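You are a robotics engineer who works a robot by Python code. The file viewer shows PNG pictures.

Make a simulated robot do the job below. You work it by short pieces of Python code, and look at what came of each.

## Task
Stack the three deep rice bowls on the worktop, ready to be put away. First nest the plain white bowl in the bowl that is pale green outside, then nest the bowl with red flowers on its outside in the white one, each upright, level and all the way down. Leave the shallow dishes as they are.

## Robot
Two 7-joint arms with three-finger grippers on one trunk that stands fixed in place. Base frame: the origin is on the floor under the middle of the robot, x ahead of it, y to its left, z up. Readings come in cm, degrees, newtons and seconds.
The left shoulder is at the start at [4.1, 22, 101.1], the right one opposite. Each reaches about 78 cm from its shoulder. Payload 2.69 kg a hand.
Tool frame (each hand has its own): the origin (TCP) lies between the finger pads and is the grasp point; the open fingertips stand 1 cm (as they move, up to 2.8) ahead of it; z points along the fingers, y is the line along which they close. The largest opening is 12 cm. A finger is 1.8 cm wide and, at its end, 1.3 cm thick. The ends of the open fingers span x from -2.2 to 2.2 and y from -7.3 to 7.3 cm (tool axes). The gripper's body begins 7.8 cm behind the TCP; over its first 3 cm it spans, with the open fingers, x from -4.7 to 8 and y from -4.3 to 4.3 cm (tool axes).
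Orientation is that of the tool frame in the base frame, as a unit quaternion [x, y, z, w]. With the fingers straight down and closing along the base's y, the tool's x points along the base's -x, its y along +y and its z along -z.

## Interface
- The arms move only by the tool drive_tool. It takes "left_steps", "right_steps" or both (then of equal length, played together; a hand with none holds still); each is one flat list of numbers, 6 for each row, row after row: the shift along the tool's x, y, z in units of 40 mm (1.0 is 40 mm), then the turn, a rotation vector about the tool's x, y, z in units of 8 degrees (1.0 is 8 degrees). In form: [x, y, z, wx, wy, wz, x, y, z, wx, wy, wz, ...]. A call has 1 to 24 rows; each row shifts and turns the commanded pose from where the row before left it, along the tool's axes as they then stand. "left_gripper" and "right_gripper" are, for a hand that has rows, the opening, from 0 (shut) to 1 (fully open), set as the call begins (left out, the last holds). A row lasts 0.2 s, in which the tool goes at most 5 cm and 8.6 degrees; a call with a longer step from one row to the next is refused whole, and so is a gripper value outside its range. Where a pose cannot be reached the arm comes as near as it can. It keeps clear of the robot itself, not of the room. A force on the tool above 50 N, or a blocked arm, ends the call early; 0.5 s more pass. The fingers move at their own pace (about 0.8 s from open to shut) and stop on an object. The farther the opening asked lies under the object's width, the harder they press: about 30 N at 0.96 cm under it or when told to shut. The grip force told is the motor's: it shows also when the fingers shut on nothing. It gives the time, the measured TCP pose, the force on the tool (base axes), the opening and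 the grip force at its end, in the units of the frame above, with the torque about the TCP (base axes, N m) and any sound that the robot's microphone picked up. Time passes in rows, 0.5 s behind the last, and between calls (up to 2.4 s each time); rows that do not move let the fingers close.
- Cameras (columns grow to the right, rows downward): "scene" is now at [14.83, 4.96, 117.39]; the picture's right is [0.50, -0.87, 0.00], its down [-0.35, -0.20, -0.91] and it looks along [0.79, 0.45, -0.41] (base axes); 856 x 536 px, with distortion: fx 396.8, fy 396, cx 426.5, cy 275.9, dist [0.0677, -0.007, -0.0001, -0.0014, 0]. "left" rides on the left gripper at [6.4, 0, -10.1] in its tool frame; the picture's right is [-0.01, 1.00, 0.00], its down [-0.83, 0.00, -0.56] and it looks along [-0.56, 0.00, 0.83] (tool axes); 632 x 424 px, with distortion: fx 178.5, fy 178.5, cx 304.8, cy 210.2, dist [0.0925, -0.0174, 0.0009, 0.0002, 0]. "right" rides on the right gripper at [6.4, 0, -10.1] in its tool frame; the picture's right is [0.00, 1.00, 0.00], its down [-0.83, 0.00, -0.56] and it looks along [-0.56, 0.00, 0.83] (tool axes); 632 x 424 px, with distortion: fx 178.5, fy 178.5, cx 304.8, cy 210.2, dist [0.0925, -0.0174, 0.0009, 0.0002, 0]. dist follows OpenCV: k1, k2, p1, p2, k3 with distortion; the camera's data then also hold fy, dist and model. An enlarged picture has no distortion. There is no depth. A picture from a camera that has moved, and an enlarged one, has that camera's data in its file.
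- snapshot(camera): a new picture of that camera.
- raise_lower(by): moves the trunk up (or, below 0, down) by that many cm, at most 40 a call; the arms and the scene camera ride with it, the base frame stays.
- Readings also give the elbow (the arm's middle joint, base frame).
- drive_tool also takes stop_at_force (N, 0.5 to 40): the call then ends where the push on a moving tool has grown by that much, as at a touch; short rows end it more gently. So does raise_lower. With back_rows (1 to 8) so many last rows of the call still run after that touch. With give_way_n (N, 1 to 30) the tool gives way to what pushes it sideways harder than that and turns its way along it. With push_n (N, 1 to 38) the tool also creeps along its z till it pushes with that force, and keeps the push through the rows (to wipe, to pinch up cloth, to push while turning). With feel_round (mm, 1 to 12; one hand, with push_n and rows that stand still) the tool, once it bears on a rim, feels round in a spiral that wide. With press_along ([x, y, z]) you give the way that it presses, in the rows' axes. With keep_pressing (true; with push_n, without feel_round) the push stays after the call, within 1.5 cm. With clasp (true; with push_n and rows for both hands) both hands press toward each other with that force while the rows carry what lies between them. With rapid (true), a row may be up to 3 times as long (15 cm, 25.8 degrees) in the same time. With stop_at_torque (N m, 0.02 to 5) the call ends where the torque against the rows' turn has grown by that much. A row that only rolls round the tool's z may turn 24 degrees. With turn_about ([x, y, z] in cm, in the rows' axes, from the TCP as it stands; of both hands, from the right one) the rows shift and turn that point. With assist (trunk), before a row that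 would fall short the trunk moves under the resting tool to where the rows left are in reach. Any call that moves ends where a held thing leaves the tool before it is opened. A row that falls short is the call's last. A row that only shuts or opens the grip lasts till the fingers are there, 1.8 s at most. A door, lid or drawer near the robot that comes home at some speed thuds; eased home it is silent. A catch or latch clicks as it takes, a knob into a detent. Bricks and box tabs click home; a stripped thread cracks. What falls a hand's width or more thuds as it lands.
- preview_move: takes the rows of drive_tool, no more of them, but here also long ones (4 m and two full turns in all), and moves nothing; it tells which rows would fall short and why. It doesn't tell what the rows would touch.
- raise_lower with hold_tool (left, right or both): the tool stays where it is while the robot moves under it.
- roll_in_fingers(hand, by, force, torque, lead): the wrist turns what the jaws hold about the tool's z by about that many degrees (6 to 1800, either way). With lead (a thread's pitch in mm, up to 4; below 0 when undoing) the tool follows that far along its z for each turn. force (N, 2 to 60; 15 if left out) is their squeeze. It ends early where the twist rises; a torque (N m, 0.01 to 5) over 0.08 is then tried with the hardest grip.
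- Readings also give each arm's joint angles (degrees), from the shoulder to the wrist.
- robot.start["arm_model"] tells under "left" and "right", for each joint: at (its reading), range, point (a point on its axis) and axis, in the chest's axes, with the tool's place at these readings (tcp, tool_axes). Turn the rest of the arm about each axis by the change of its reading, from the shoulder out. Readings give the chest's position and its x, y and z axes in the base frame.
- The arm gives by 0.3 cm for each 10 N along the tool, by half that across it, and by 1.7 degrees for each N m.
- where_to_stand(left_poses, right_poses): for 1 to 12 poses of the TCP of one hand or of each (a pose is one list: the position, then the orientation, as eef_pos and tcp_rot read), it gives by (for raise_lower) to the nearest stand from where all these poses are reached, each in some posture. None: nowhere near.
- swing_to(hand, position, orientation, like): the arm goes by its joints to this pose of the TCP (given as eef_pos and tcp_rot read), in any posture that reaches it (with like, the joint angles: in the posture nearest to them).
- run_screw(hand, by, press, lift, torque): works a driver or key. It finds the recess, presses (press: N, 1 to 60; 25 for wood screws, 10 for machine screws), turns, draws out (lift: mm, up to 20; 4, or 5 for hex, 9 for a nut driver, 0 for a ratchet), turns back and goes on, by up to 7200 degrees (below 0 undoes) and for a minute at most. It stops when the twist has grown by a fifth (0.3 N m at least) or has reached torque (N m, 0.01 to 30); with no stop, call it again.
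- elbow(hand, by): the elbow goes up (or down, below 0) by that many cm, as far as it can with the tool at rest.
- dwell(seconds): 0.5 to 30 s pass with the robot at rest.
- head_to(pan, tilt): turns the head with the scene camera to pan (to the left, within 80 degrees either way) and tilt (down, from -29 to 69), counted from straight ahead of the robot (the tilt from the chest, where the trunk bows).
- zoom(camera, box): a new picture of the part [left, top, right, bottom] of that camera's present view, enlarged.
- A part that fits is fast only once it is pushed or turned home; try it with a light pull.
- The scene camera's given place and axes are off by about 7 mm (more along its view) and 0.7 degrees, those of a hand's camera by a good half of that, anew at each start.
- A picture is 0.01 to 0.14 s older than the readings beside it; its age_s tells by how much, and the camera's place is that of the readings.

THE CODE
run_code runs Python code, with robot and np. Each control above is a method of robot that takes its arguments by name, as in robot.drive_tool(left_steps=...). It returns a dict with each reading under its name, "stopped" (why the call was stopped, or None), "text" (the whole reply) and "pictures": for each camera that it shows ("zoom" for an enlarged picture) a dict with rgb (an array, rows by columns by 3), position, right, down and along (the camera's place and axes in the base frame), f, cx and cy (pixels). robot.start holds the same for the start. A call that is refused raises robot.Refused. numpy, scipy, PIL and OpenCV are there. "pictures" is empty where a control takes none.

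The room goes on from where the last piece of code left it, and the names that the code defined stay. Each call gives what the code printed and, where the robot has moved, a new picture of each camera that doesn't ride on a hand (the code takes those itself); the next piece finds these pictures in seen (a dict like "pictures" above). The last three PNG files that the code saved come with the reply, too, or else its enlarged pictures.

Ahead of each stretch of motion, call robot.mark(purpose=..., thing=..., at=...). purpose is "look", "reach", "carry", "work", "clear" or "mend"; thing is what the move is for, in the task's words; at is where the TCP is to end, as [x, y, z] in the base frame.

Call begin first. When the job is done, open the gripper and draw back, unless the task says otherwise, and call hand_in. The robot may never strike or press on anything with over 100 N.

Request:
begin()

```text
The code runs in /workdir/runs/start0.
time: 0.0
left_eef_pos: [29.76, 36.35, 116.2]
left_tcp_rot: [0.0, 1.0, 0.0, 0.0]
left_contact_force: [0.0, 0.9, -0.4]
left_ft_torque: [0.04, 0.0, -0.02]
left_gripper_width: 11.99
left_gripper_force: 0.1
left_joint angles: [169.6, -19.4, -85.8, 77.4, 37.0, -114.2, -68.1]
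left_elbow: [19.23, 15.01, 125.12]
right_eef_pos: [28.03, 3.58, 113.0]
right_tcp_rot: [0.0, 1.0, 0.001, 0.002]
right_contact_force: [-0.5, 0.1, -0.7]
right_ft_torque: [0.01, 0.01, 0.01]
right_gripper_width: 12.0
right_gripper_force: 0.0
right_joint angles: [169.6, 2.6, 85.4, 71.9, -33.5, -105.0, 74.9]
right_elbow: [19.49, -20.53, 125.71]
trunk travel left (down, up): [-37.8, 5.9]
chest position: [2.3, -0.04, 101.79]
chest axes: [[0.9302, 0.0, -0.3672], [0.0, 1.0, 0.0], [0.3672, 0.0, 0.9302]]
head pan, tilt: [29.8, 24.1]
at 0 s; pictures: scene
```

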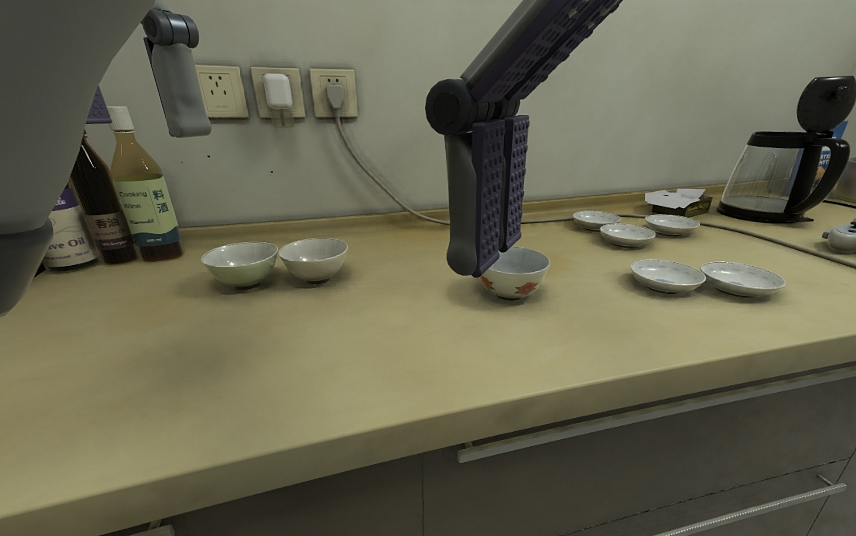

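```python
import numpy as np, cv2
from PIL import Image
print({k:(v if k not in('pictures',) else None) for k,v in robot.start.items()})
p=robot.start['pictures']['scene']
print({k:v for k,v in p.items() if k!='rgb'})
L=robot.snapshot(camera='left');R=robot.snapshot(camera='right')
print(L['text'])
for n,r in(('left',L),('right',R)):
    q=r['pictures'][n]; print({k:v for k,v in q.items() if k!='rgb'})
    Image.fromarray(q['rgb']).resize((1264,848)).save(n+'0.png')
z=robot.zoom(camera='scene',box=[180,200,380,325])
Image.fromarray(z['pictures']['zoom']['rgb']).save('z0.png')
print({k:v for k,v in z['pictures']['zoom'].items() if k!='rgb'})
```

```text
{'stopped': None, 'text': 'time: 0.0\nleft_eef_pos: [29.76, 36.35, 116.2]\nleft_tcp_rot: [0.0, 1.0, 0.0, 0.0]\nleft_contact_force: [0.0, 0.9, -0.4]\nleft_ft_torque: [0.04, 0.0, -0.02]\nleft_gripper_width: 11.99\nleft_gripper_force: 0.1\nleft_joint angles: [169.6, -19.4, -85.8, 77.4, 37.0, -114.2, -68.1]\nleft_elbow: [19.23, 15.01, 125.12]\nright_eef_pos: [28.03, 3.58, 113.0]\nright_tcp_rot: [0.0, 1.0, 0.001, 0.002]\nright_contact_force: [-0.5, 0.1, -0.7]\nright_ft_torque: [0.01, 0.01, 0.01]\nright_gripper_width: 12.0\nright_gripper_force: 0.0\nright_joint angles: [169.6, 2.6, 85.4, 71.9, -33.5, -105.0, 74.9]\nright_elbow: [19.49, -20.53, 125.71]\ntrunk travel left (down, up): [-37.8, 5.9]\nchest position: [2.3, -0.04, 101.79]\nchest axes: [[0.9302, 0.0, -0.3672], [0.0, 1.0, 0.0], [0.3672, 0.0, 0.9302]]\nhead pan, tilt: [29.8, 24.1]', 'time': 0.0, 'left_eef_pos': [29.76, 36.35, 116.2], 'left_tcp_rot': [0.0, 1.0, 0.0, 0.0], 'left_contact_force': [0.0, 0.9, -0.4], 'left_ft_torque': [0.04, 0.0, -0.02], 'left_gripper_width': 11.99, 'left_gripper_force': 0.1, 'left_joint angles': [169.6, -19.4, -85.8, 77.4, 37.0, -114.2, -68.1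], 'left_elbow': [19.23, 15.01, 125.12], 'right_eef_pos': [28.03, 3.58, 113.0], 'right_tcp_rot': [0.0, 1.0, 0.001, 0.002], 'right_contact_force': [-0.5, 0.1, -0.7], 'right_ft_torque': [0.01, 0.01, 0.01], 'right_gripper_width': 12.0, 'right_gripper_force': 0.0, 'right_joint angles': [169.6, 2.6, 85.4, 71.9, -33.5, -105.0, 74.9], 'right_elbow': [19.49, -20.53, 125.71], 'trunk travel left (down, up)': [-37.8, 5.9], 'chest position': [2.3, -0.04, 101.79], 'chest axes': [[0.9302, 0.0, -0.3672], [0.0, 1.0, 0.0], [0.3672, 0.0, 0.9302]], 'head pan, tilt': [29.8, 24.1], 'pictures': None, 'arm_model': {'left': {'at': [169.6, -19.42, -85.78, 77.44, 37.0, -114.21, -68.08], 'range': [[-66.0, 170.0], [-23.0, 147.0], [-147.0, 147.0], [2.0, 144.0], [-164.0, 164.0], [-115.0, 115.0], [-172.0, 172.0]], 'point': [[2.0, 15.42, 0.0], [2.0, 22.02, 0.0], [3.49, 19.12, 8.1], [7.33, 15.0, 27.9], [9.15, 20.78, 34.63], [12.19, 36.23, 43.9], [14.21, 36.24, 38.79]], 'axis': [[0.0, -1.0, 0.0], [-0.9836, 0.0, 0.1806], [-0.1703, 0.3325, -0.9276], [-0.9765, 0.0694, 0.2042], [-0.1661, -0.8457, -0.5072], [0.8626, -0.3739, 0.3409], [-0.3677, -0.0005, 0.9299]], 'slides': [False, False, False, False, False, False, False], 'tcp': [20.29, 36.25, 23.41], 'tool_axes': [[-0.9299, 0.0007, -0.3677], [0.0004, 1.0, 0.0007], [0.3677, 0.0005, -0.9299]]}, 'right': {'at': [169.6, 2.62, 85.41, 71.89, -33.48, -104.97, 74.88], 'range': [[-66.0, 170.0], [-23.0, 147.0], [-147.0, 147.0], [2.0, 144.0], [-164.0, 164.0], [-115.0, 115.0], [-172.0, 172.0]], 'point': [[2.0, -15.42, 0.0], [2.0, -22.02, 0.0], [3.58, -22.42, 8.58], [7.5, -20.53, 28.7], [9.1, -13.51, 34.19], [11.64, 3.52, 40.3], [13.67, 3.53, 35.19]], 'axis': [[0.0, -1.0, 0.0], [0.9836, 0.0, -0.1806], [0.1804, -0.0457, 0.9825], [-0.9797, 0.08, 0.1836], [0.1388, 0.9322, 0.3342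], [0.8968, -0.2614, 0.3569], [0.37, 0.0009, -0.929]], 'slides': [False, False, False, False, False, False, False], 'tcp': [19.79, 3.55, 19.82], 'tool_axes': [[-0.929, 0.0006, -0.37], [0.0003, 1.0, 0.0011], [0.37, 0.0009, -0.929]]}}}
{'position': array([ 14.83,   4.96, 117.39]), 'right': array([ 0.4973, -0.8676,  0.    ]), 'down': array([-0.3539, -0.2028, -0.913 ]), 'along': array([ 0.7922,  0.454 , -0.4079]), 'f': 396.8, 'cx': 426.5, 'cy': 275.9, 'fy': 396.0, 'dist': array([ 0.0677, -0.007 , -0.0001, -0.0014,  0.    ]), 'model': 'radial', 'age_s': 0.024}
taken
{'position': array([ 23.25,  36.33, 126.25]), 'right': array([ 5.3e-03,  1.0e+00, -6.0e-04]), 'down': array([ 0.8307, -0.0041,  0.5567]), 'along': array([ 0.5567, -0.0035, -0.8307]), 'f': 178.5, 'cx': 304.8, 'cy': 210.2, 'fy': 178.5, 'dist': array([ 0.0925, -0.0174,  0.0009,  0.0002,  0.    ]), 'model': 'radial', 'age_s': 0.026}
{'position': array([ 21.56,   3.45, 123.21]), 'right': array([-0.0034,  1.    ,  0.0018]), 'down': array([0.8287, 0.0019, 0.5596]), 'along': array([ 0.5596,  0.0034, -0.8287]), 'f': 178.5, 'cx': 304.8, 'cy': 210.2, 'fy': 178.5, 'dist': array([ 0.0925, -0.0174,  0.0009,  0.0002,  0.    ]), 'model': 'radial', 'age_s': 0.041}
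{'position': array([ 14.83,   4.96, 117.39]), 'right': array([ 0.4973, -0.8676,  0.    ]), 'down': array([-0.3539, -0.2028, -0.913 ]), 'along': array([ 0.7922,  0.454 , -0.4079]), 'f': 1705.8, 'cx': 1043.5, 'cy': 325.5, 'age_s': 0.024}
at 0 s; pictures: left0.png, right0.png, z0.png
```

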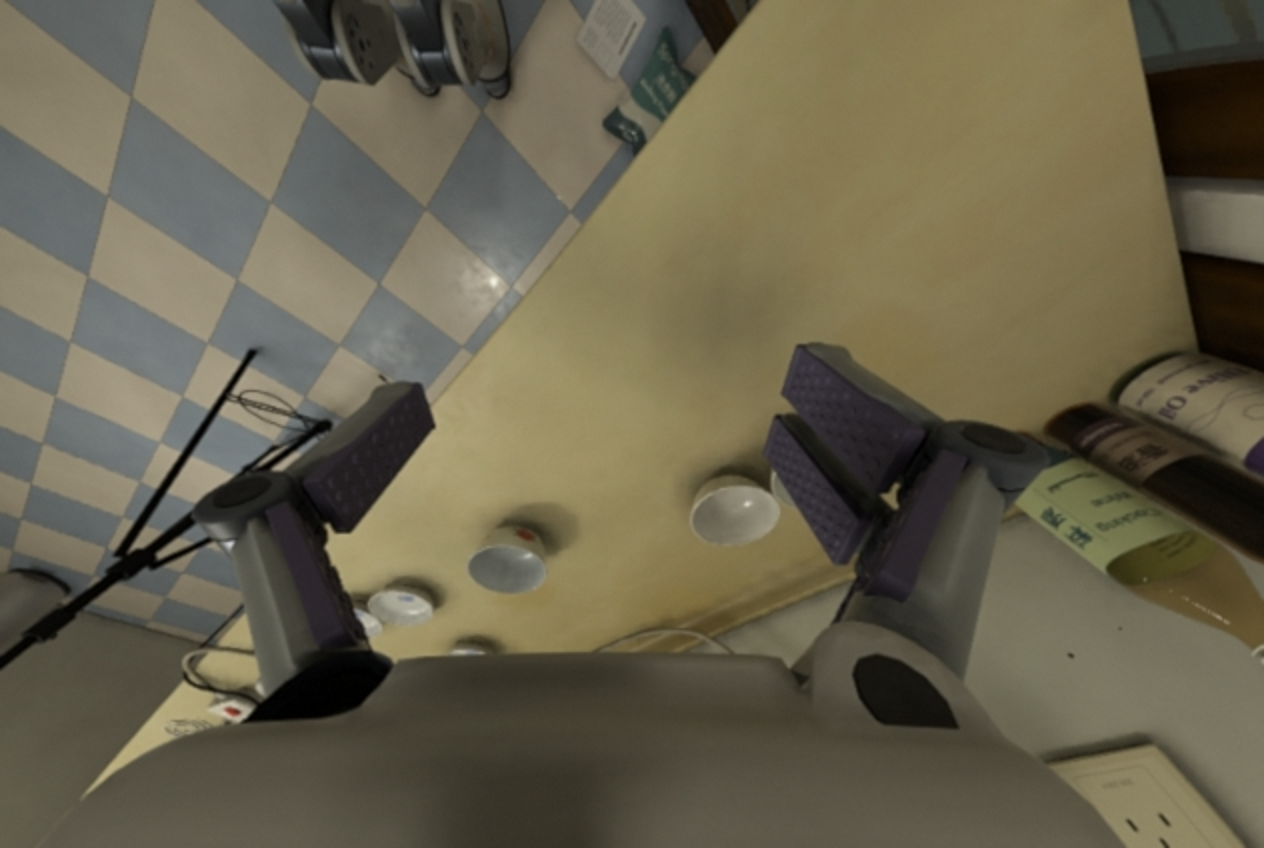

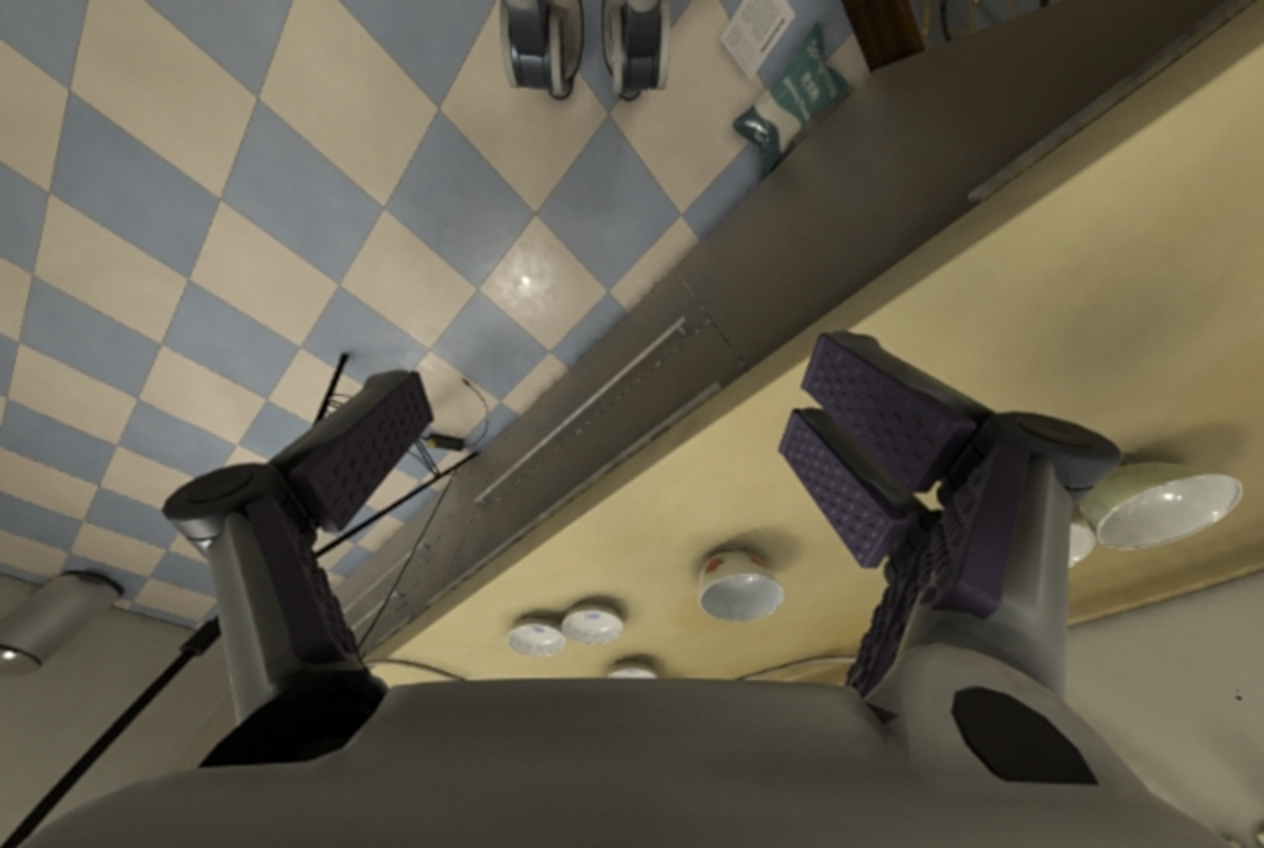

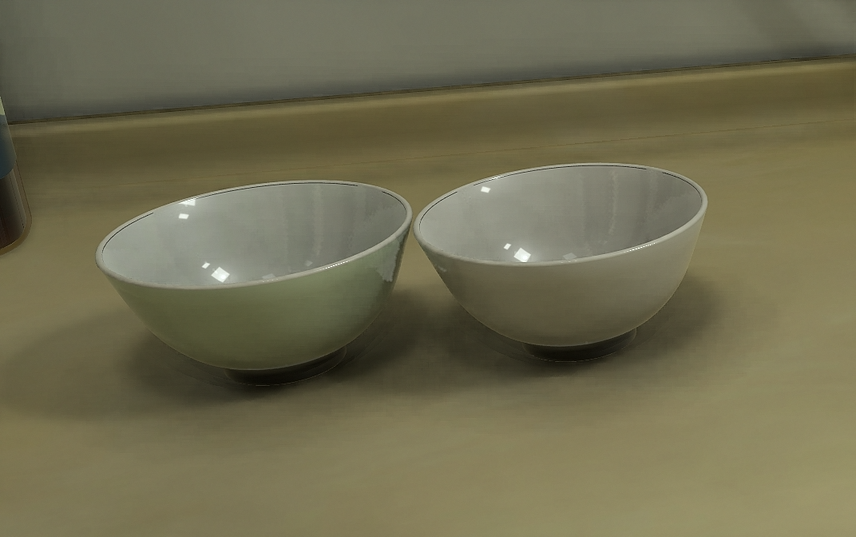

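```python
Z={}
Z['sGW']=z['pictures']['zoom']
def zm(name,cam,box):
    r=robot.zoom(camera=cam,box=box)['pictures']['zoom']; Z[name]=r
    Image.fromarray(r['rgb']).save(name+'.png'); print(name,r['rgb'].shape,r['f'],r['cx'],r['cy'])
    return r
zm('sF','scene',[440,220,600,320])
zm('lFW','left',[220,210,420,320])
zm('rF','right',[320,255,420,322])
```

```text
sF (537, 856, 3) 2128.4 -68.8 299.7
lFW (421, 632, 3) 579.7 270.1 38.3
rF (421, 632, 3) 1155.2 -90.7 -278.7
at 0 s; pictures: sF.png, lFW.png, rF.png
```

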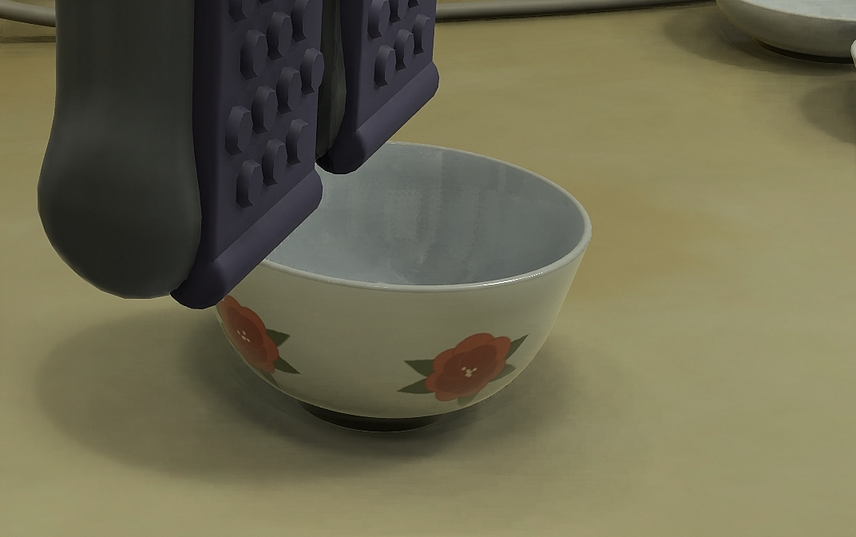

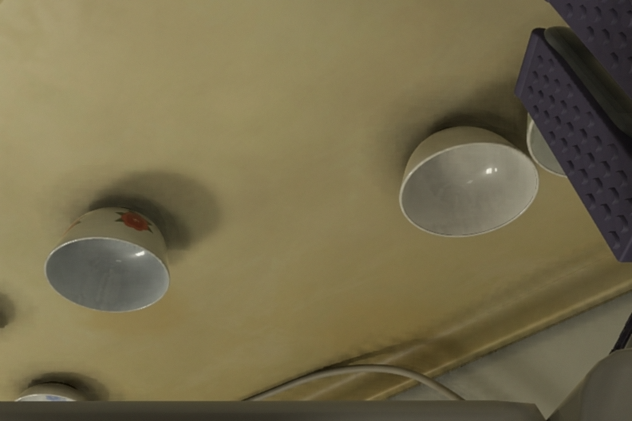

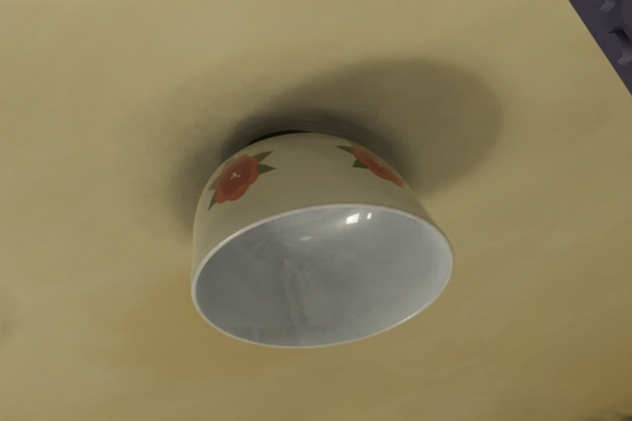

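```python
zm('lF','left',[220,245,290,305])
zm('lW','left',[335,225,405,285])
zm('rG','right',[520,210,632,290])
```

```text
lF (421, 632, 3) 1285.9 666.9 -245.0
lW (421, 632, 3) 1274.3 -138.3 -102.7
rG (421, 632, 3) 1027.9 -1087.8 2.9
at 0 s; pictures: lF.png, lW.png, rG.png
```

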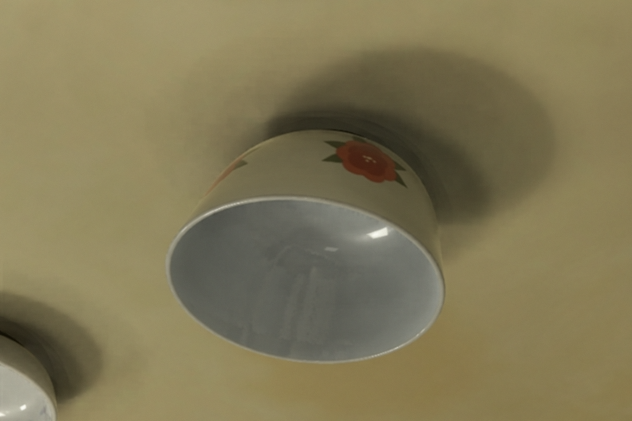

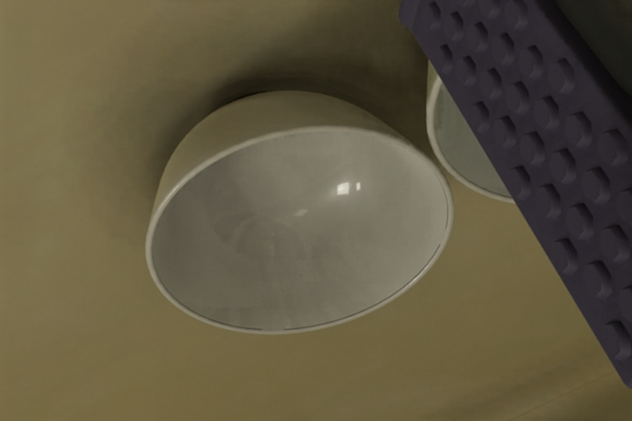

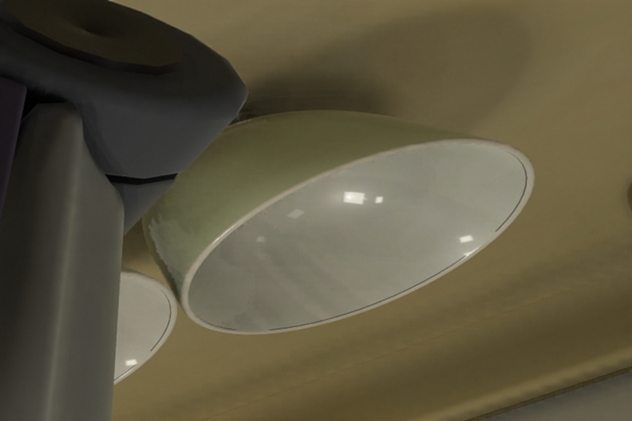

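```python
from scipy.optimize import least_squares
from scipy.spatial.transform import Rotation as Rot
def proj(c,P):
    P=np.atleast_2d(P)-np.array(c['position'])
    x=P@c['right'];y=P@c['down'];zz=P@c['along']
    x=x/zz;y=y/zz
    if 'dist' in c and c['dist'] is not None:
        k1,k2,p1,p2,k3=c['dist'];r2=x*x+y*y;s=1+k1*r2+k2*r2**2+k3*r2**3
        x,y=x*s+2*p1*x*y+p2*(r2+2*x*x),y*s+p1*(r2+2*y*y)+2*p2*x*y
    return np.c_[c['f']*x+c['cx'],c.get('fy',c['f'])*y+c['cy']]
def ray(c,uv):
    uv=np.atleast_2d(np.array(uv,float))
    K=np.array([[c['f'],0,c['cx']],[0,c.get('fy',c['f']),c['cy']],[0,0,1]])
    d=np.array(c.get('dist',np.zeros(5)),float)
    xy=cv2.undistortPoints(uv.reshape(-1,1,2),K,d).reshape(-1,2)
    return xy[:,:1]*c['right']+xy[:,1:]*c['down']+c['along']
def onz(c,uv,zv):
    r=ray(c,uv);o=np.array(c['position'])
    return o+r*((zv-o[2])/r[:,2:3])
def circ(p,n=720):
    t=np.linspace(0,2*np.pi,n)
    return np.c_[p[0]+p[3]*np.cos(t),p[1]+p[3]*np.sin(t),np.full(n,p[2])]
def cres(c,pts,P):
    q=proj(c,P);out=[]
    for u in pts:
        d=np.linalg.norm(q-u,axis=1);i=min(np.argmin(d),len(q)-2)
        t=q[i+1]-q[i];t/=np.linalg.norm(t)
        out.append((t[0]*(u-q[i])[1]-t[1]*(u-q[i])[0])/c['f']*1000)
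    return out
def fitc(obs,p0):
    f=lambda p:np.concatenate([cres(Z[k] if isinstance(k,str) else k,np.array(pts,float),circ(p)) for k,pts in obs])
    r=least_squares(f,p0,diff_step=1e-5);return r.x.round(2),np.sqrt(np.mean(r.fun**2)).round(2)
obsF=[('sF',[(591,228),(579,200),(540,175),(480,155),(400,142),(265,263),(320,281),(380,290),(440,292),(510,285),(570,258)]),
('rF',[(191,292),(203,263),(250,226),(300,208),(350,203),(410,213),(445,238),(454,262),(435,298),(385,330),(305,348),(240,340),(203,316)]),
('lF',[(166,265),(180,232),(220,207),(280,195),(340,203),(400,229),(435,263),(445,293),(430,326),(385,353),(325,363),(250,349),(195,318)])]
obsW=[('sGW',[(414,229),(430,205),(480,179),(540,166),(590,163),(650,167),(695,181),(708,200),(695,222),(650,245),(590,261),(530,266),(470,262),(430,249)]),
('lW',[(145,250),(160,208),(200,166),(260,136),(320,126),(380,133),(430,160),(454,210),(440,255),(400,294),(340,323),(275,334),(210,323),(165,293)])]
obsG=[('sGW',[(96,257),(115,229),(170,202),(240,185),(310,180),(370,185),(403,198),(412,213),(398,237),(350,261),(290,279),(220,288),(160,287),(115,277)]),
('rG',[(181,298),(195,264),(240,222),(300,184),(370,156),(450,139),(500,143),(528,160),(534,180),(520,212),(470,258),(400,297),(320,325),(250,334),(200,325)])]
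for n,o,p0 in(('F',obsF,[65,15,92,5.5]),('W',obsW,[55,45,92,6]),('G',obsG,[48,55,92,6])):
    print(n,fitc(o,p0))
    if n=='F':
        for a in ([0,1],[0,2],[1,2]): print(a,fitc([o[i] for i in a],p0))
```

```text
F (array([69.64, 21.57, 95.21,  5.55]), np.float64(1.19))
[0, 1] (array([-252.09, -132.44,   93.65,  359.02]), np.float64(35.4))
[0, 2] (array([69.57, 21.58, 95.22, -5.54]), np.float64(1.15))
[1, 2] (array([69.65, 21.57, 95.2 , -5.54]), np.float64(1.15))
W (array([59.56, 52.07, 94.46,  5.52]), np.float64(0.84))
G (array([-111.11, -124.03,   92.97,  250.34]), np.float64(37.7))
at 0 s; pictures: none, as the robot has not moved
```

```python
def initc(c,pts,zv):
    P=onz(c,pts,zv);A=np.c_[2*P[:,:2],np.ones(len(P))];s=np.linalg.lstsq(A,(P[:,:2]**2).sum(1),rcond=None)[0]
    return [s[0],s[1],zv,np.sqrt(s[2]+s[0]**2+s[1]**2)]
p0=initc(Z['sGW'],obsG[0][1],94.5);print(p0)
print(fitc(obsG,p0))
for zv in (94,94.5,95,95.3):
    print(zv,np.round(initc(Z['sGW'],obsG[0][1],zv),2),np.round(initc(Z['rG'],obsG[1][1],zv),2),np.round(initc(Z['sGW'],obsW[0][1],zv),2),np.round(initc(Z['lW'],obsW[1][1],zv),2))
zm('sG','scene',[195,230,290,300]);zm('sW','scene',[270,225,360,295])
```

```text
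[np.float64(52.250867379852316), np.float64(60.45345161819684), 94.5, np.float64(5.610016543357638)]
(array([53.29, 62.68, 93.82,  5.74]), np.float64(2.79))
94 [53.07 61.67 94.    5.73] [53.06 62.42 94.    5.68] [60.52 53.07 94.    5.75] [60.08 52.3  94.    5.59]
94.5 [52.25 60.45 94.5   5.61] [52.52 61.41 94.5   5.58] [59.54 52.04 94.5   5.63] [59.51 52.06 94.5   5.5 ]
95 [51.43 59.24 95.    5.49] [51.99 60.4  95.    5.48] [58.57 51.01 95.    5.51] [58.94 51.81 95.    5.41]
95.3 [50.94 58.51 95.3   5.41] [51.66 59.79 95.3   5.43] [57.98 50.39 95.3   5.43] [58.6  51.66 95.3   5.36]
sG (537, 856, 3) 3064.1 1822.8 351.9
sW (537, 856, 3) 3043.0 1274.8 389.9
at 0 s; pictures: sG.png, sW.png
```

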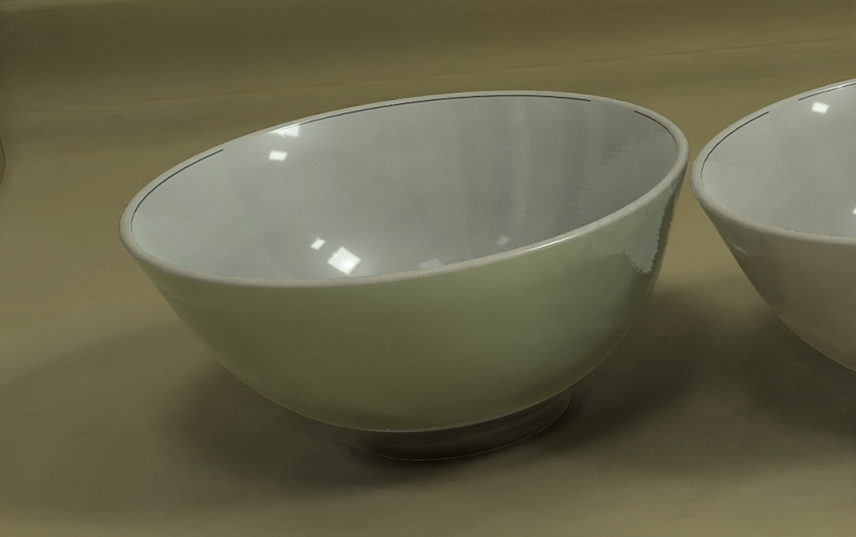

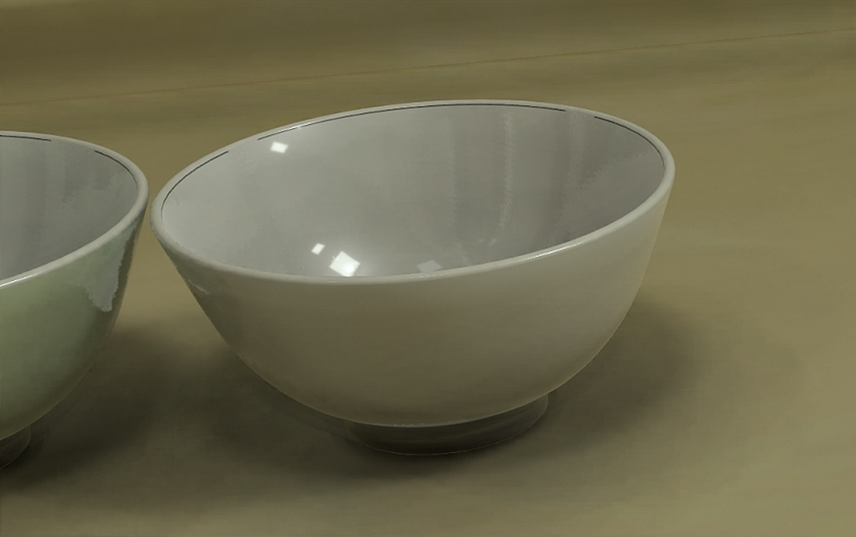

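```python
def foot(c,pts,cen):
    r=least_squares(lambda p:cres(c,np.array(pts,float),circ([cen[0],cen[1],p[0],p[1]])),[89,2.4],diff_step=1e-5);return r.x.round(2),r.fun.round(1)
cW=initc(Z['sGW'],obsW[0][1],94.5);cG=initc(Z['sGW'],obsG[0][1],94.5);cF=initc(Z['sF'],obsF[0][1],95.2);print(cF)
print(foot(Z['sW'],[(352,441),(380,451),(420,455),(470,450),(520,433),(545,413),(549,402)],cW))
print(foot(Z['sG'],[(358,447),(385,457),(425,461),(480,455),(535,433),(565,411),(571,398)],cG))
print(foot(Z['sF'],[(310,415),(335,427),(375,432),(410,429),(435,419)],cF))
def prof(c,pts,cen):
    # each silhouette ray: hyperbola r(z); print min envelope
    zs=np.arange(89,95.6,0.5);o=np.array(c['position']);out=[]
    for zv in zs:
        P=onz(c,pts,zv);out.append(np.linalg.norm(P[:,:2]-cen[:2],axis=1).min())
    return [(float(a),round(float(b),2)) for a,b in zip(zs,out)]
def dens(p):
    p=np.array(p,float);from scipy.interpolate import splprep,splev
    t,u=splprep(p.T,s=0,k=2);return np.array(splev(np.linspace(0,1,200),t)).T
print('W',prof(Z['sW'],dens([(153,228),(185,282),(225,340),(270,385),(330,415),(400,426),(470,421),(540,398),(600,353),(638,295),(660,230),(674,180)]),np.array(cW)))
print('G',prof(Z['sG'],dens([(123,243),(165,298),(215,358),(270,400),(340,427),(420,431),(500,418),(570,388),(625,337),(658,275),(676,210),(688,160)]),np.array(cG)))
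print('F',prof(Z['sF'],dens([(217,310),(235,347),(270,384),(320,408),(380,418),(440,414),(495,394),(535,356),(562,305),(580,262),(591,235)]),np.array(cF)))
print(onz(p,[(0,515),(400,405),(856,335)],89))
print('wall', onz(p,[(200,243),(440,222),(620,204)],89))
print('bottles', onz(p,[(162,256),(118,260),(72,265)],89))
print('dishes', onz(p,[(668,283),(742,286),(627,240)],89))
```

```text
[np.float64(69.76587406952483), np.float64(21.693494470673556), 95.2, np.float64(5.7310055528040795)]
(array([89.06,  2.25]), array([ 0.4,  0.1,  0.1, -0. , -0.3, -0.3,  0. ]))
(array([89.07,  2.24]), array([-0.5, -0.2,  0.3,  0.7, -0.4, -0.2,  0.4]))
(array([89.22,  2.19]), array([-0.4,  0.4, -0.1, -0.1,  0.1]))
W [(89.0, 0.56), (89.5, 1.69), (90.0, 2.8), (90.5, 3.51), (91.0, 3.99), (91.5, 4.33), (92.0, 4.59), (92.5, 4.81), (93.0, 5.0), (93.5, 5.17), (94.0, 5.34), (94.5, 5.52), (95.0, 5.89), (95.5, 6.51)]
G [(89.0, 0.5), (89.5, 1.66), (90.0, 2.81), (90.5, 3.5), (91.0, 3.95), (91.5, 4.28), (92.0, 4.55), (92.5, 4.76), (93.0, 4.95), (93.5, 5.13), (94.0, 5.32), (94.5, 5.5), (95.0, 5.9), (95.5, 6.59)]
F [(89.0, 0.81), (89.5, 1.81), (90.0, 2.81), (90.5, 3.56), (91.0, 3.99), (91.5, 4.3), (92.0, 4.53), (92.5, 4.79), (93.0, 5.12), (93.5, 5.25), (94.0, 5.36), (94.5, 5.48), (95.0, 5.6), (95.5, 5.73)]
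[[ 17.90575791  42.13612562  89.        ]
 [ 40.85535757  22.95203531  89.        ]
 [ 81.00736503 -19.4247904   89.        ]]
wall [[ 61.06505835  86.15580719  89.        ]
 [100.58567263  50.18414079  89.        ]
 [141.7585173   13.48467125  89.        ]]
bottles [[52.93028539 85.07571771 89.        ]
 [47.8753804  89.61070277 89.        ]
 [42.77455528 93.5493869  89.        ]]
dishes [[ 87.31938864   0.48025369  89.        ]
 [ 91.71676431  -9.41362678  89.        ]
 [108.01569311   8.44673756  89.        ]]
at 0 s; pictures: none, as the robot has not moved
```

```python
def ori(az,tilt,roll=0):
    a=np.radians(az);t=np.radians(tilt)
    f=np.array([np.cos(a),np.sin(a),0]);u=np.array([0,0,1.])
    zt=f*np.sin(t)-u*np.cos(t); yt=f*np.cos(t)+u*np.sin(t); xt=np.cross(yt,zt)
    return Rot.from_matrix(np.c_[xt,yt,zt])*Rot.from_rotvec([0,np.radians(roll),0])
def pinch(cen,az,tilt,depth=1.2,tip=2.6,rmid=5.37):
    Rr=ori(az,tilt);a=np.radians(az)
    rim=np.array([cen[0]-rmid*np.cos(a),cen[1]-rmid*np.sin(a),cen[2]])
    return rim+Rr.apply([0,0,depth-tip]),Rr
W=np.array([59.55,52.05,94.5]);G=np.array([52.4,60.8,94.5]);F=np.array([69.64,21.57,95.2])
def pl(P):return [float(v) for v in list(P[0])+list(P[1].as_quat())]
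poses={'W':pinch(W,28,19),'G':pinch(G+[0,0,1.3],38,19),'Gup':pinch(G+[0,0,8],38,19),'F':pinch(F,0,14),'Fup':pinch(F+[0,0,5],0,14),'GF':pinch(G+[0,0,3.5],38,14),'GFup':pinch(G+[0,0,10],38,14)}
for k,v in poses.items():
    print(k,np.round(pl(v),2),robot.where_to_stand(left_poses=[pl(v)])['text'])
print(robot.where_to_stand(left_poses=[pl(v) for v in poses.values()]))
```

```text
W [5.441e+01 4.931e+01 9.582e+01 5.100e-01 8.500e-01 1.400e-01 9.000e-02] by: 0.0
G [4.781e+01 5.721e+01 9.712e+01 4.300e-01 8.900e-01 1.500e-01 7.000e-02] by: 0.0
Gup [4.7810e+01 5.7210e+01 1.0382e+02 4.3000e-01 8.9000e-01 1.5000e-01
 7.0000e-02] by: None
F [6.393e+01 2.157e+01 9.656e+01 7.000e-01 7.000e-01 9.000e-02 9.000e-02] by: None
Fup [6.3930e+01 2.1570e+01 1.0156e+02 7.0000e-01 7.0000e-01 9.0000e-02
 9.0000e-02] by: None
GF [4.790e+01 5.729e+01 9.936e+01 4.400e-01 8.900e-01 1.100e-01 5.000e-02] by: None
GFup [4.7900e+01 5.7290e+01 1.0586e+02 4.4000e-01 8.9000e-01 1.1000e-01
 5.0000e-02] by: None
{'stopped': None, 'text': 'by: None', 'by': None, 'pictures': {}}
at 0 s; pictures: scene
```

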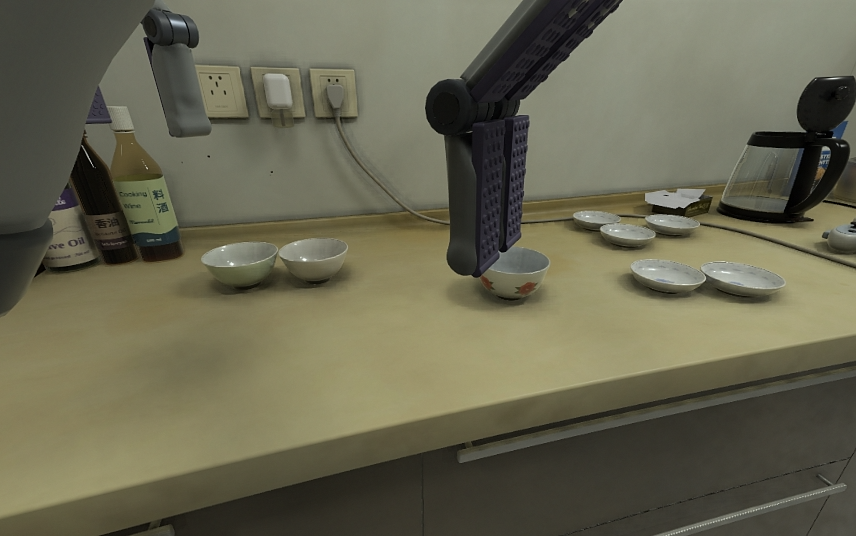

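```python
AM=robot.start['arm_model']['left']
S0=robot.start
def fk(q,st=S0,allp=False):
    pts=[np.array(p_,float) for p_ in AM['point']]+[np.array(AM['tcp'],float)]
    Rm=np.eye(3);t=np.zeros(3);out=[]
    for i in range(7):
        ax=np.array(AM['axis'][i]);ax=ax/np.linalg.norm(ax)
        out.append(Rm@pts[i]+t)
        Ri=Rot.from_rotvec(ax*np.radians(q[i]-AM['at'][i])).as_matrix()
        t=t+Rm@(pts[i]-Ri@pts[i]);Rm=Rm@Ri
    out.append(Rm@pts[7]+t)
    C=np.array(st['chest axes']).T;c=np.array(st['chest position'])
    out=np.array(out)@C.T+c
    Rt=C@Rm@np.array(AM['tool_axes']).T
    return (out if allp else out[-1]),Rot.from_matrix(Rt)
o,Rt=fk(AM['at'],allp=True);print(o.round(1),Rt.as_quat())
print(np.linalg.norm(o[3]-o[1]),np.linalg.norm(o[5]-o[3]),np.linalg.norm(o[7]-o[5]))
def cur(st,h='left'): return np.array(st[h+'_eef_pos']),Rot.from_quat(st[h+'_tcp_rot'])
def row(A,B):
    return list(A[1].inv().apply(B[0]-A[0])/4)+list(np.degrees((A[1].inv()*B[1]).as_rotvec())/8)
for k in('W','Gup','F','Fup'):
    print(k,robot.preview_move(left_steps=row(cur(S0),poses[k]))['text'])
# probe max reach with fingers down at several heights
for zv in (110,96,85,75,65):
    for x in range(70,48,-2):
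        r=robot.where_to_stand(left_poses=[[x,22,zv,0,1,0,0]])
        if r['by'] is not None: print(zv,x,r['by']);break
```

```text
[[  4.2  15.4 101.1]
 [  4.2  22.  101.1]
 [  8.5  19.1 108. ]
 [ 19.4  15.  125.1]
 [ 23.5  20.7 130.6]
 [ 29.8  36.2 138.1]
 [ 29.8  36.2 132.7]
 [ 29.8  36.2 116.1]] [3.32278115e-04 9.99999872e-01 2.51068441e-04 2.87631120e-04]
29.260661981967047 27.025222762494437 22.034129670962432
W every row is in reach
Gup every row is in reach
F left hand would fall short: row 1 (row 1: the arm is stretched; short by 1.1 cm and 2.0 degrees; no clear posture reaches the last pose from here; it does with the tool turned by [0.0, -15.0, 0.0] degrees about the base axes; with assist the robot looks for a place from which the rows are in reach)
Fup left hand would fall short: row 1 (row 1: the arm is stretched; short by 4.3 cm and 9.0 degrees; no clear posture reaches the last pose from here; it does with the tool turned by [21.0, -21.0, 5.0] degrees about the base axes; with assist the robot looks for a place from which the rows are in reach)
96 54 0.0
85 56 0.0
75 58 -10.0
65 60 -30.0
at 0 s; pictures: scene
```

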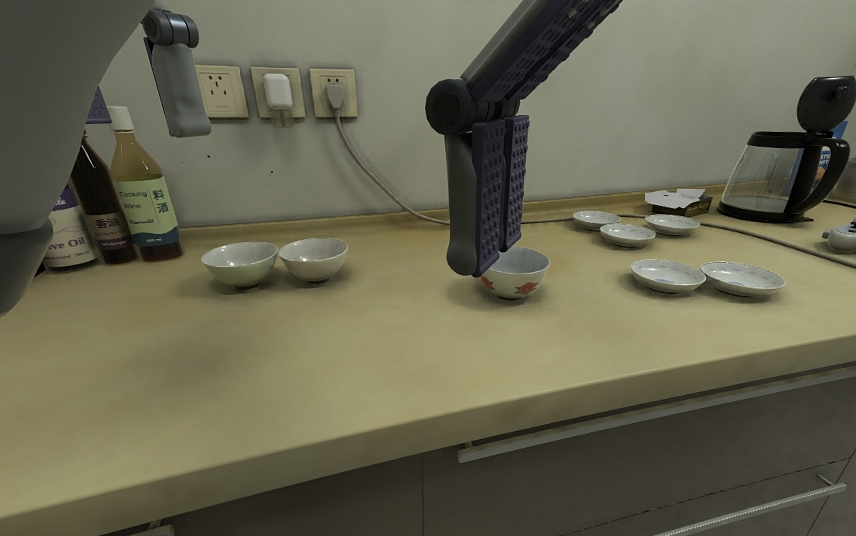

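```python
zm('lf1','left',[80,170,240,350]);zm('lf2','left',[370,160,540,340])
zm('sfing','scene',[400,0,660,290])
```

```text
lf1 (421, 632, 3) 437.1 643.0 96.9
lf2 (421, 632, 3) 435.2 -20.5 120.2
sfing (537, 856, 3) 753.6 235.5 509.6
at 0 s; pictures: lf1.png, lf2.png, sfing.png
```

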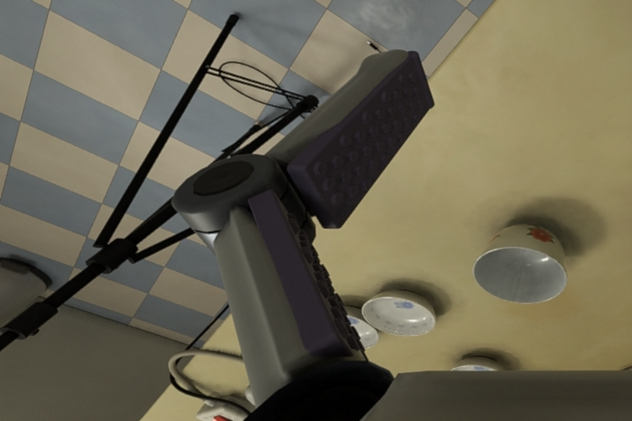

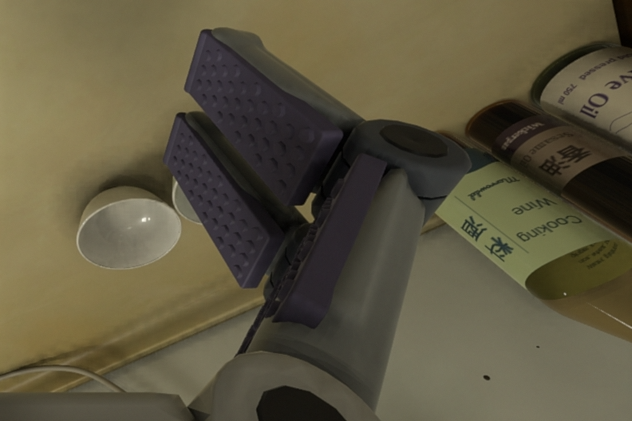

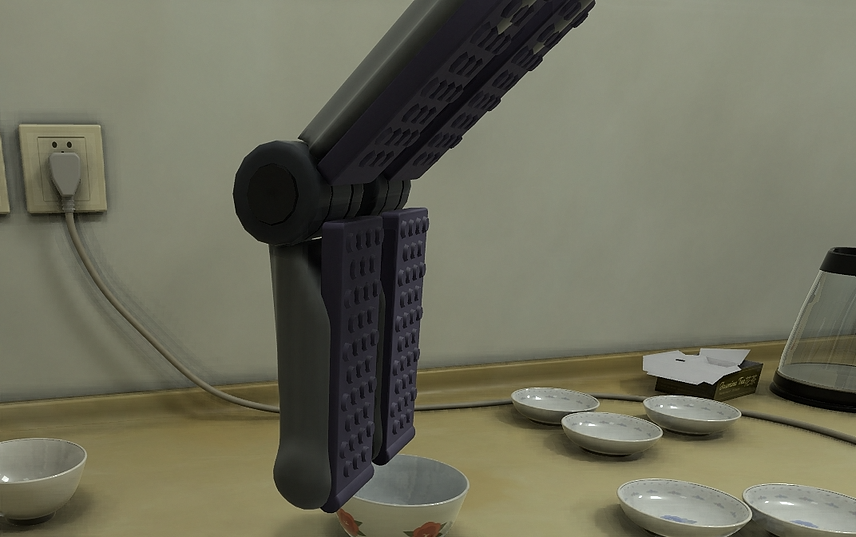

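```python
from scipy.spatial.transform import Slerp
from scipy.interpolate import CubicSpline,PchipInterpolator
def path(way,vmax=3.2,wmax=6.5,ease=True,n=None):
    P=np.array([w[0] for w in way]);Rs=Rot.concatenate([w[1] for w in way])
    seg=[max(np.linalg.norm(P[i+1]-P[i])/vmax,np.degrees((Rs[i].inv()*Rs[i+1]).magnitude())/wmax,1e-3) for i in range(len(way)-1)]
    s=np.r_[0,np.cumsum(seg)]
    if n is None: n=int(np.ceil(s[-1]))+(2 if ease else 0)
    v=np.ones(n)
    if ease and n>=5: v[0]=v[-1]=0.35;v[1]=v[-2]=0.75
    u=np.r_[0,np.cumsum(v)]/v.sum()*s[-1];u[-1]=s[-1]
    pp=PchipInterpolator(s,P)(u);rr=Slerp(s,Rs)(u)
    return [(pp[i],rr[i]) for i in range(n+1)]
def rows(ps): return [float(v) for i in range(len(ps)-1) for v in row(ps[i],ps[i+1])]
def show(r):
    print({k:r[k] for k in r if k.startswith('left') or k in('time','stopped','chest position') or 'sound' in k})
    extra=[l for l in r['text'].split('\n') if not l.startswith(('left_','right_','time','chest','trunk','head'))]
    if extra: print(extra)
def back(Pz,d): return (Pz[0]-Pz[1].apply([0,0,d]),Pz[1])
gW=pinch(W,28,19);pre=back(gW,4.5)
mid=(np.array([44,43.5,109.]),Slerp([0,1],Rot.concatenate([cur(S0)[1],pre[1]]))(0.68))
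ps=path([cur(S0),mid,pre]);rw=rows(ps);print(len(ps)-1,pre[0],np.abs(np.array(rw).reshape(-1,6)).max(0))
pv=robot.preview_move(left_steps=rw)['text'];print(pv)
if 'every row' in pv:
    robot.mark(purpose='reach',thing='plain white bowl',at=[float(v) for v in gW[0]])
    r=robot.drive_tool(left_steps=rw,left_gripper=0.3);show(r);cmd=pre
    Z['l1']=robot.snapshot(camera='left')['pictures']['left'];Image.fromarray(Z['l1']['rgb']).resize((1264,848)).save('l1.png')
```

```text
14 [ 53.11255968  48.62715227 100.0785596 ] [0.44591659 0.41773529 0.65286944 0.1949247  0.11712258 0.69989693]
every row is in reach
{'stopped': None, 'time': 3.3, 'left_eef_pos': [53.06, 48.43, 99.95], 'left_tcp_rot': [0.507, 0.846, 0.141, 0.085], 'left_contact_force': [0.0, -0.2, 0.0], 'left_ft_torque': [0.0, 0.0, 0.02], 'left_gripper_width': 3.65, 'left_gripper_force': 0.1, 'left_joint angles': [149.7, 3.2, -62.0, 55.1, 49.7, -73.8, -112.0], 'left_elbow': [27.54, 26.35, 117.85], "left joints allow a turn about the tool's z of": [90.0, -290.0], 'chest position': [2.29, -0.04, 101.81]}
["left joints allow a turn about the tool's z of: [90.0, -290.0]"]
at 3 s; pictures: scene, l1.png
```

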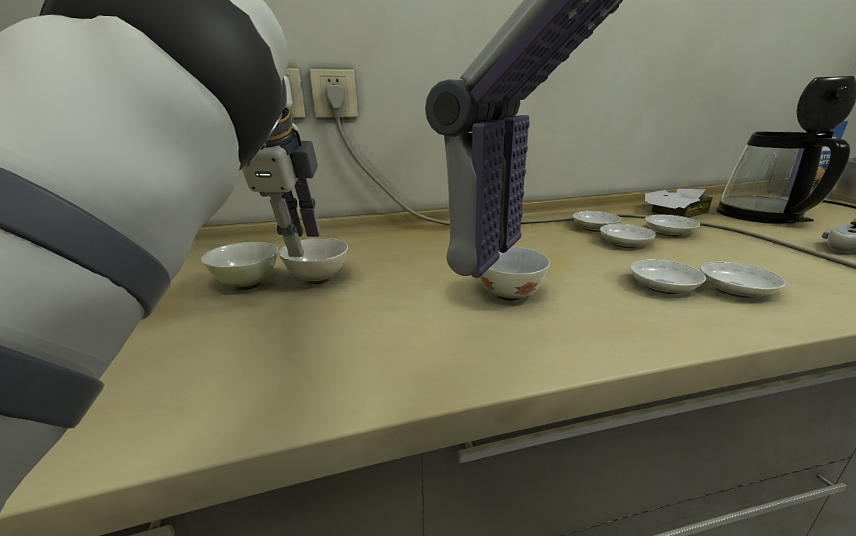

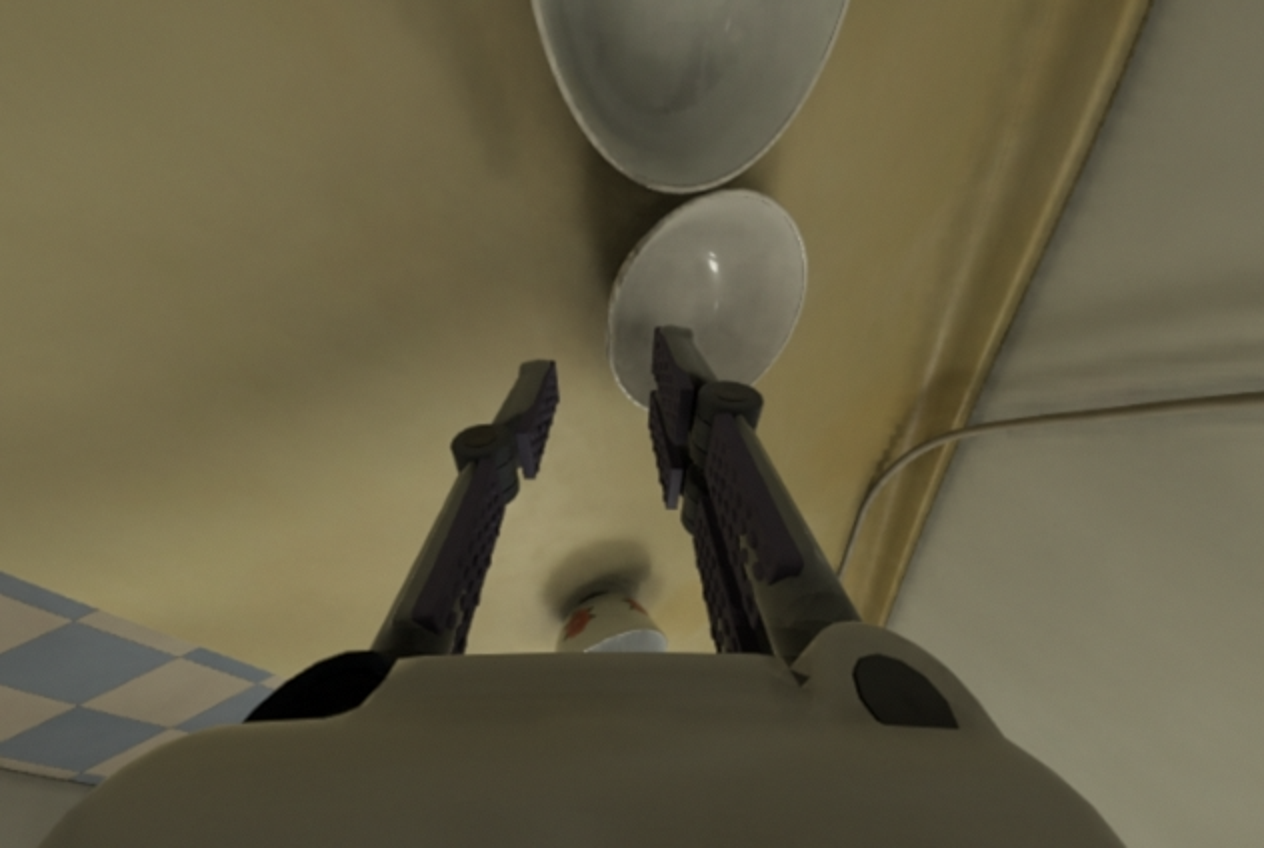

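```python
r=robot.snapshot(camera='left'); 
zm('l1W','left',[250,85,430,225]);zm('l1G','left',[250,0,440,110]);zm('s1','scene',[235,170,375,290])
print({k:v for k,v in Z['l1W'].items() if k!='rgb'})
```

```text
l1W (421, 632, 3) 556.1 212.8 375.3
l1G (421, 632, 3) 625.3 185.9 703.3
s1 (537, 856, 3) 1781.1 965.2 473.3
{'position': array([ 47.05,  52.69, 109.5 ]), 'right': array([0.8369, 0.4399, 0.3257]), 'down': array([ 0.2262, -0.8198,  0.526 ]), 'along': array([ 0.4984, -0.3665, -0.7857]), 'f': 556.1, 'cx': 212.8, 'cy': 375.3, 'age_s': 0.027}
at 3 s; pictures: l1W.png, l1G.png, s1.png
```

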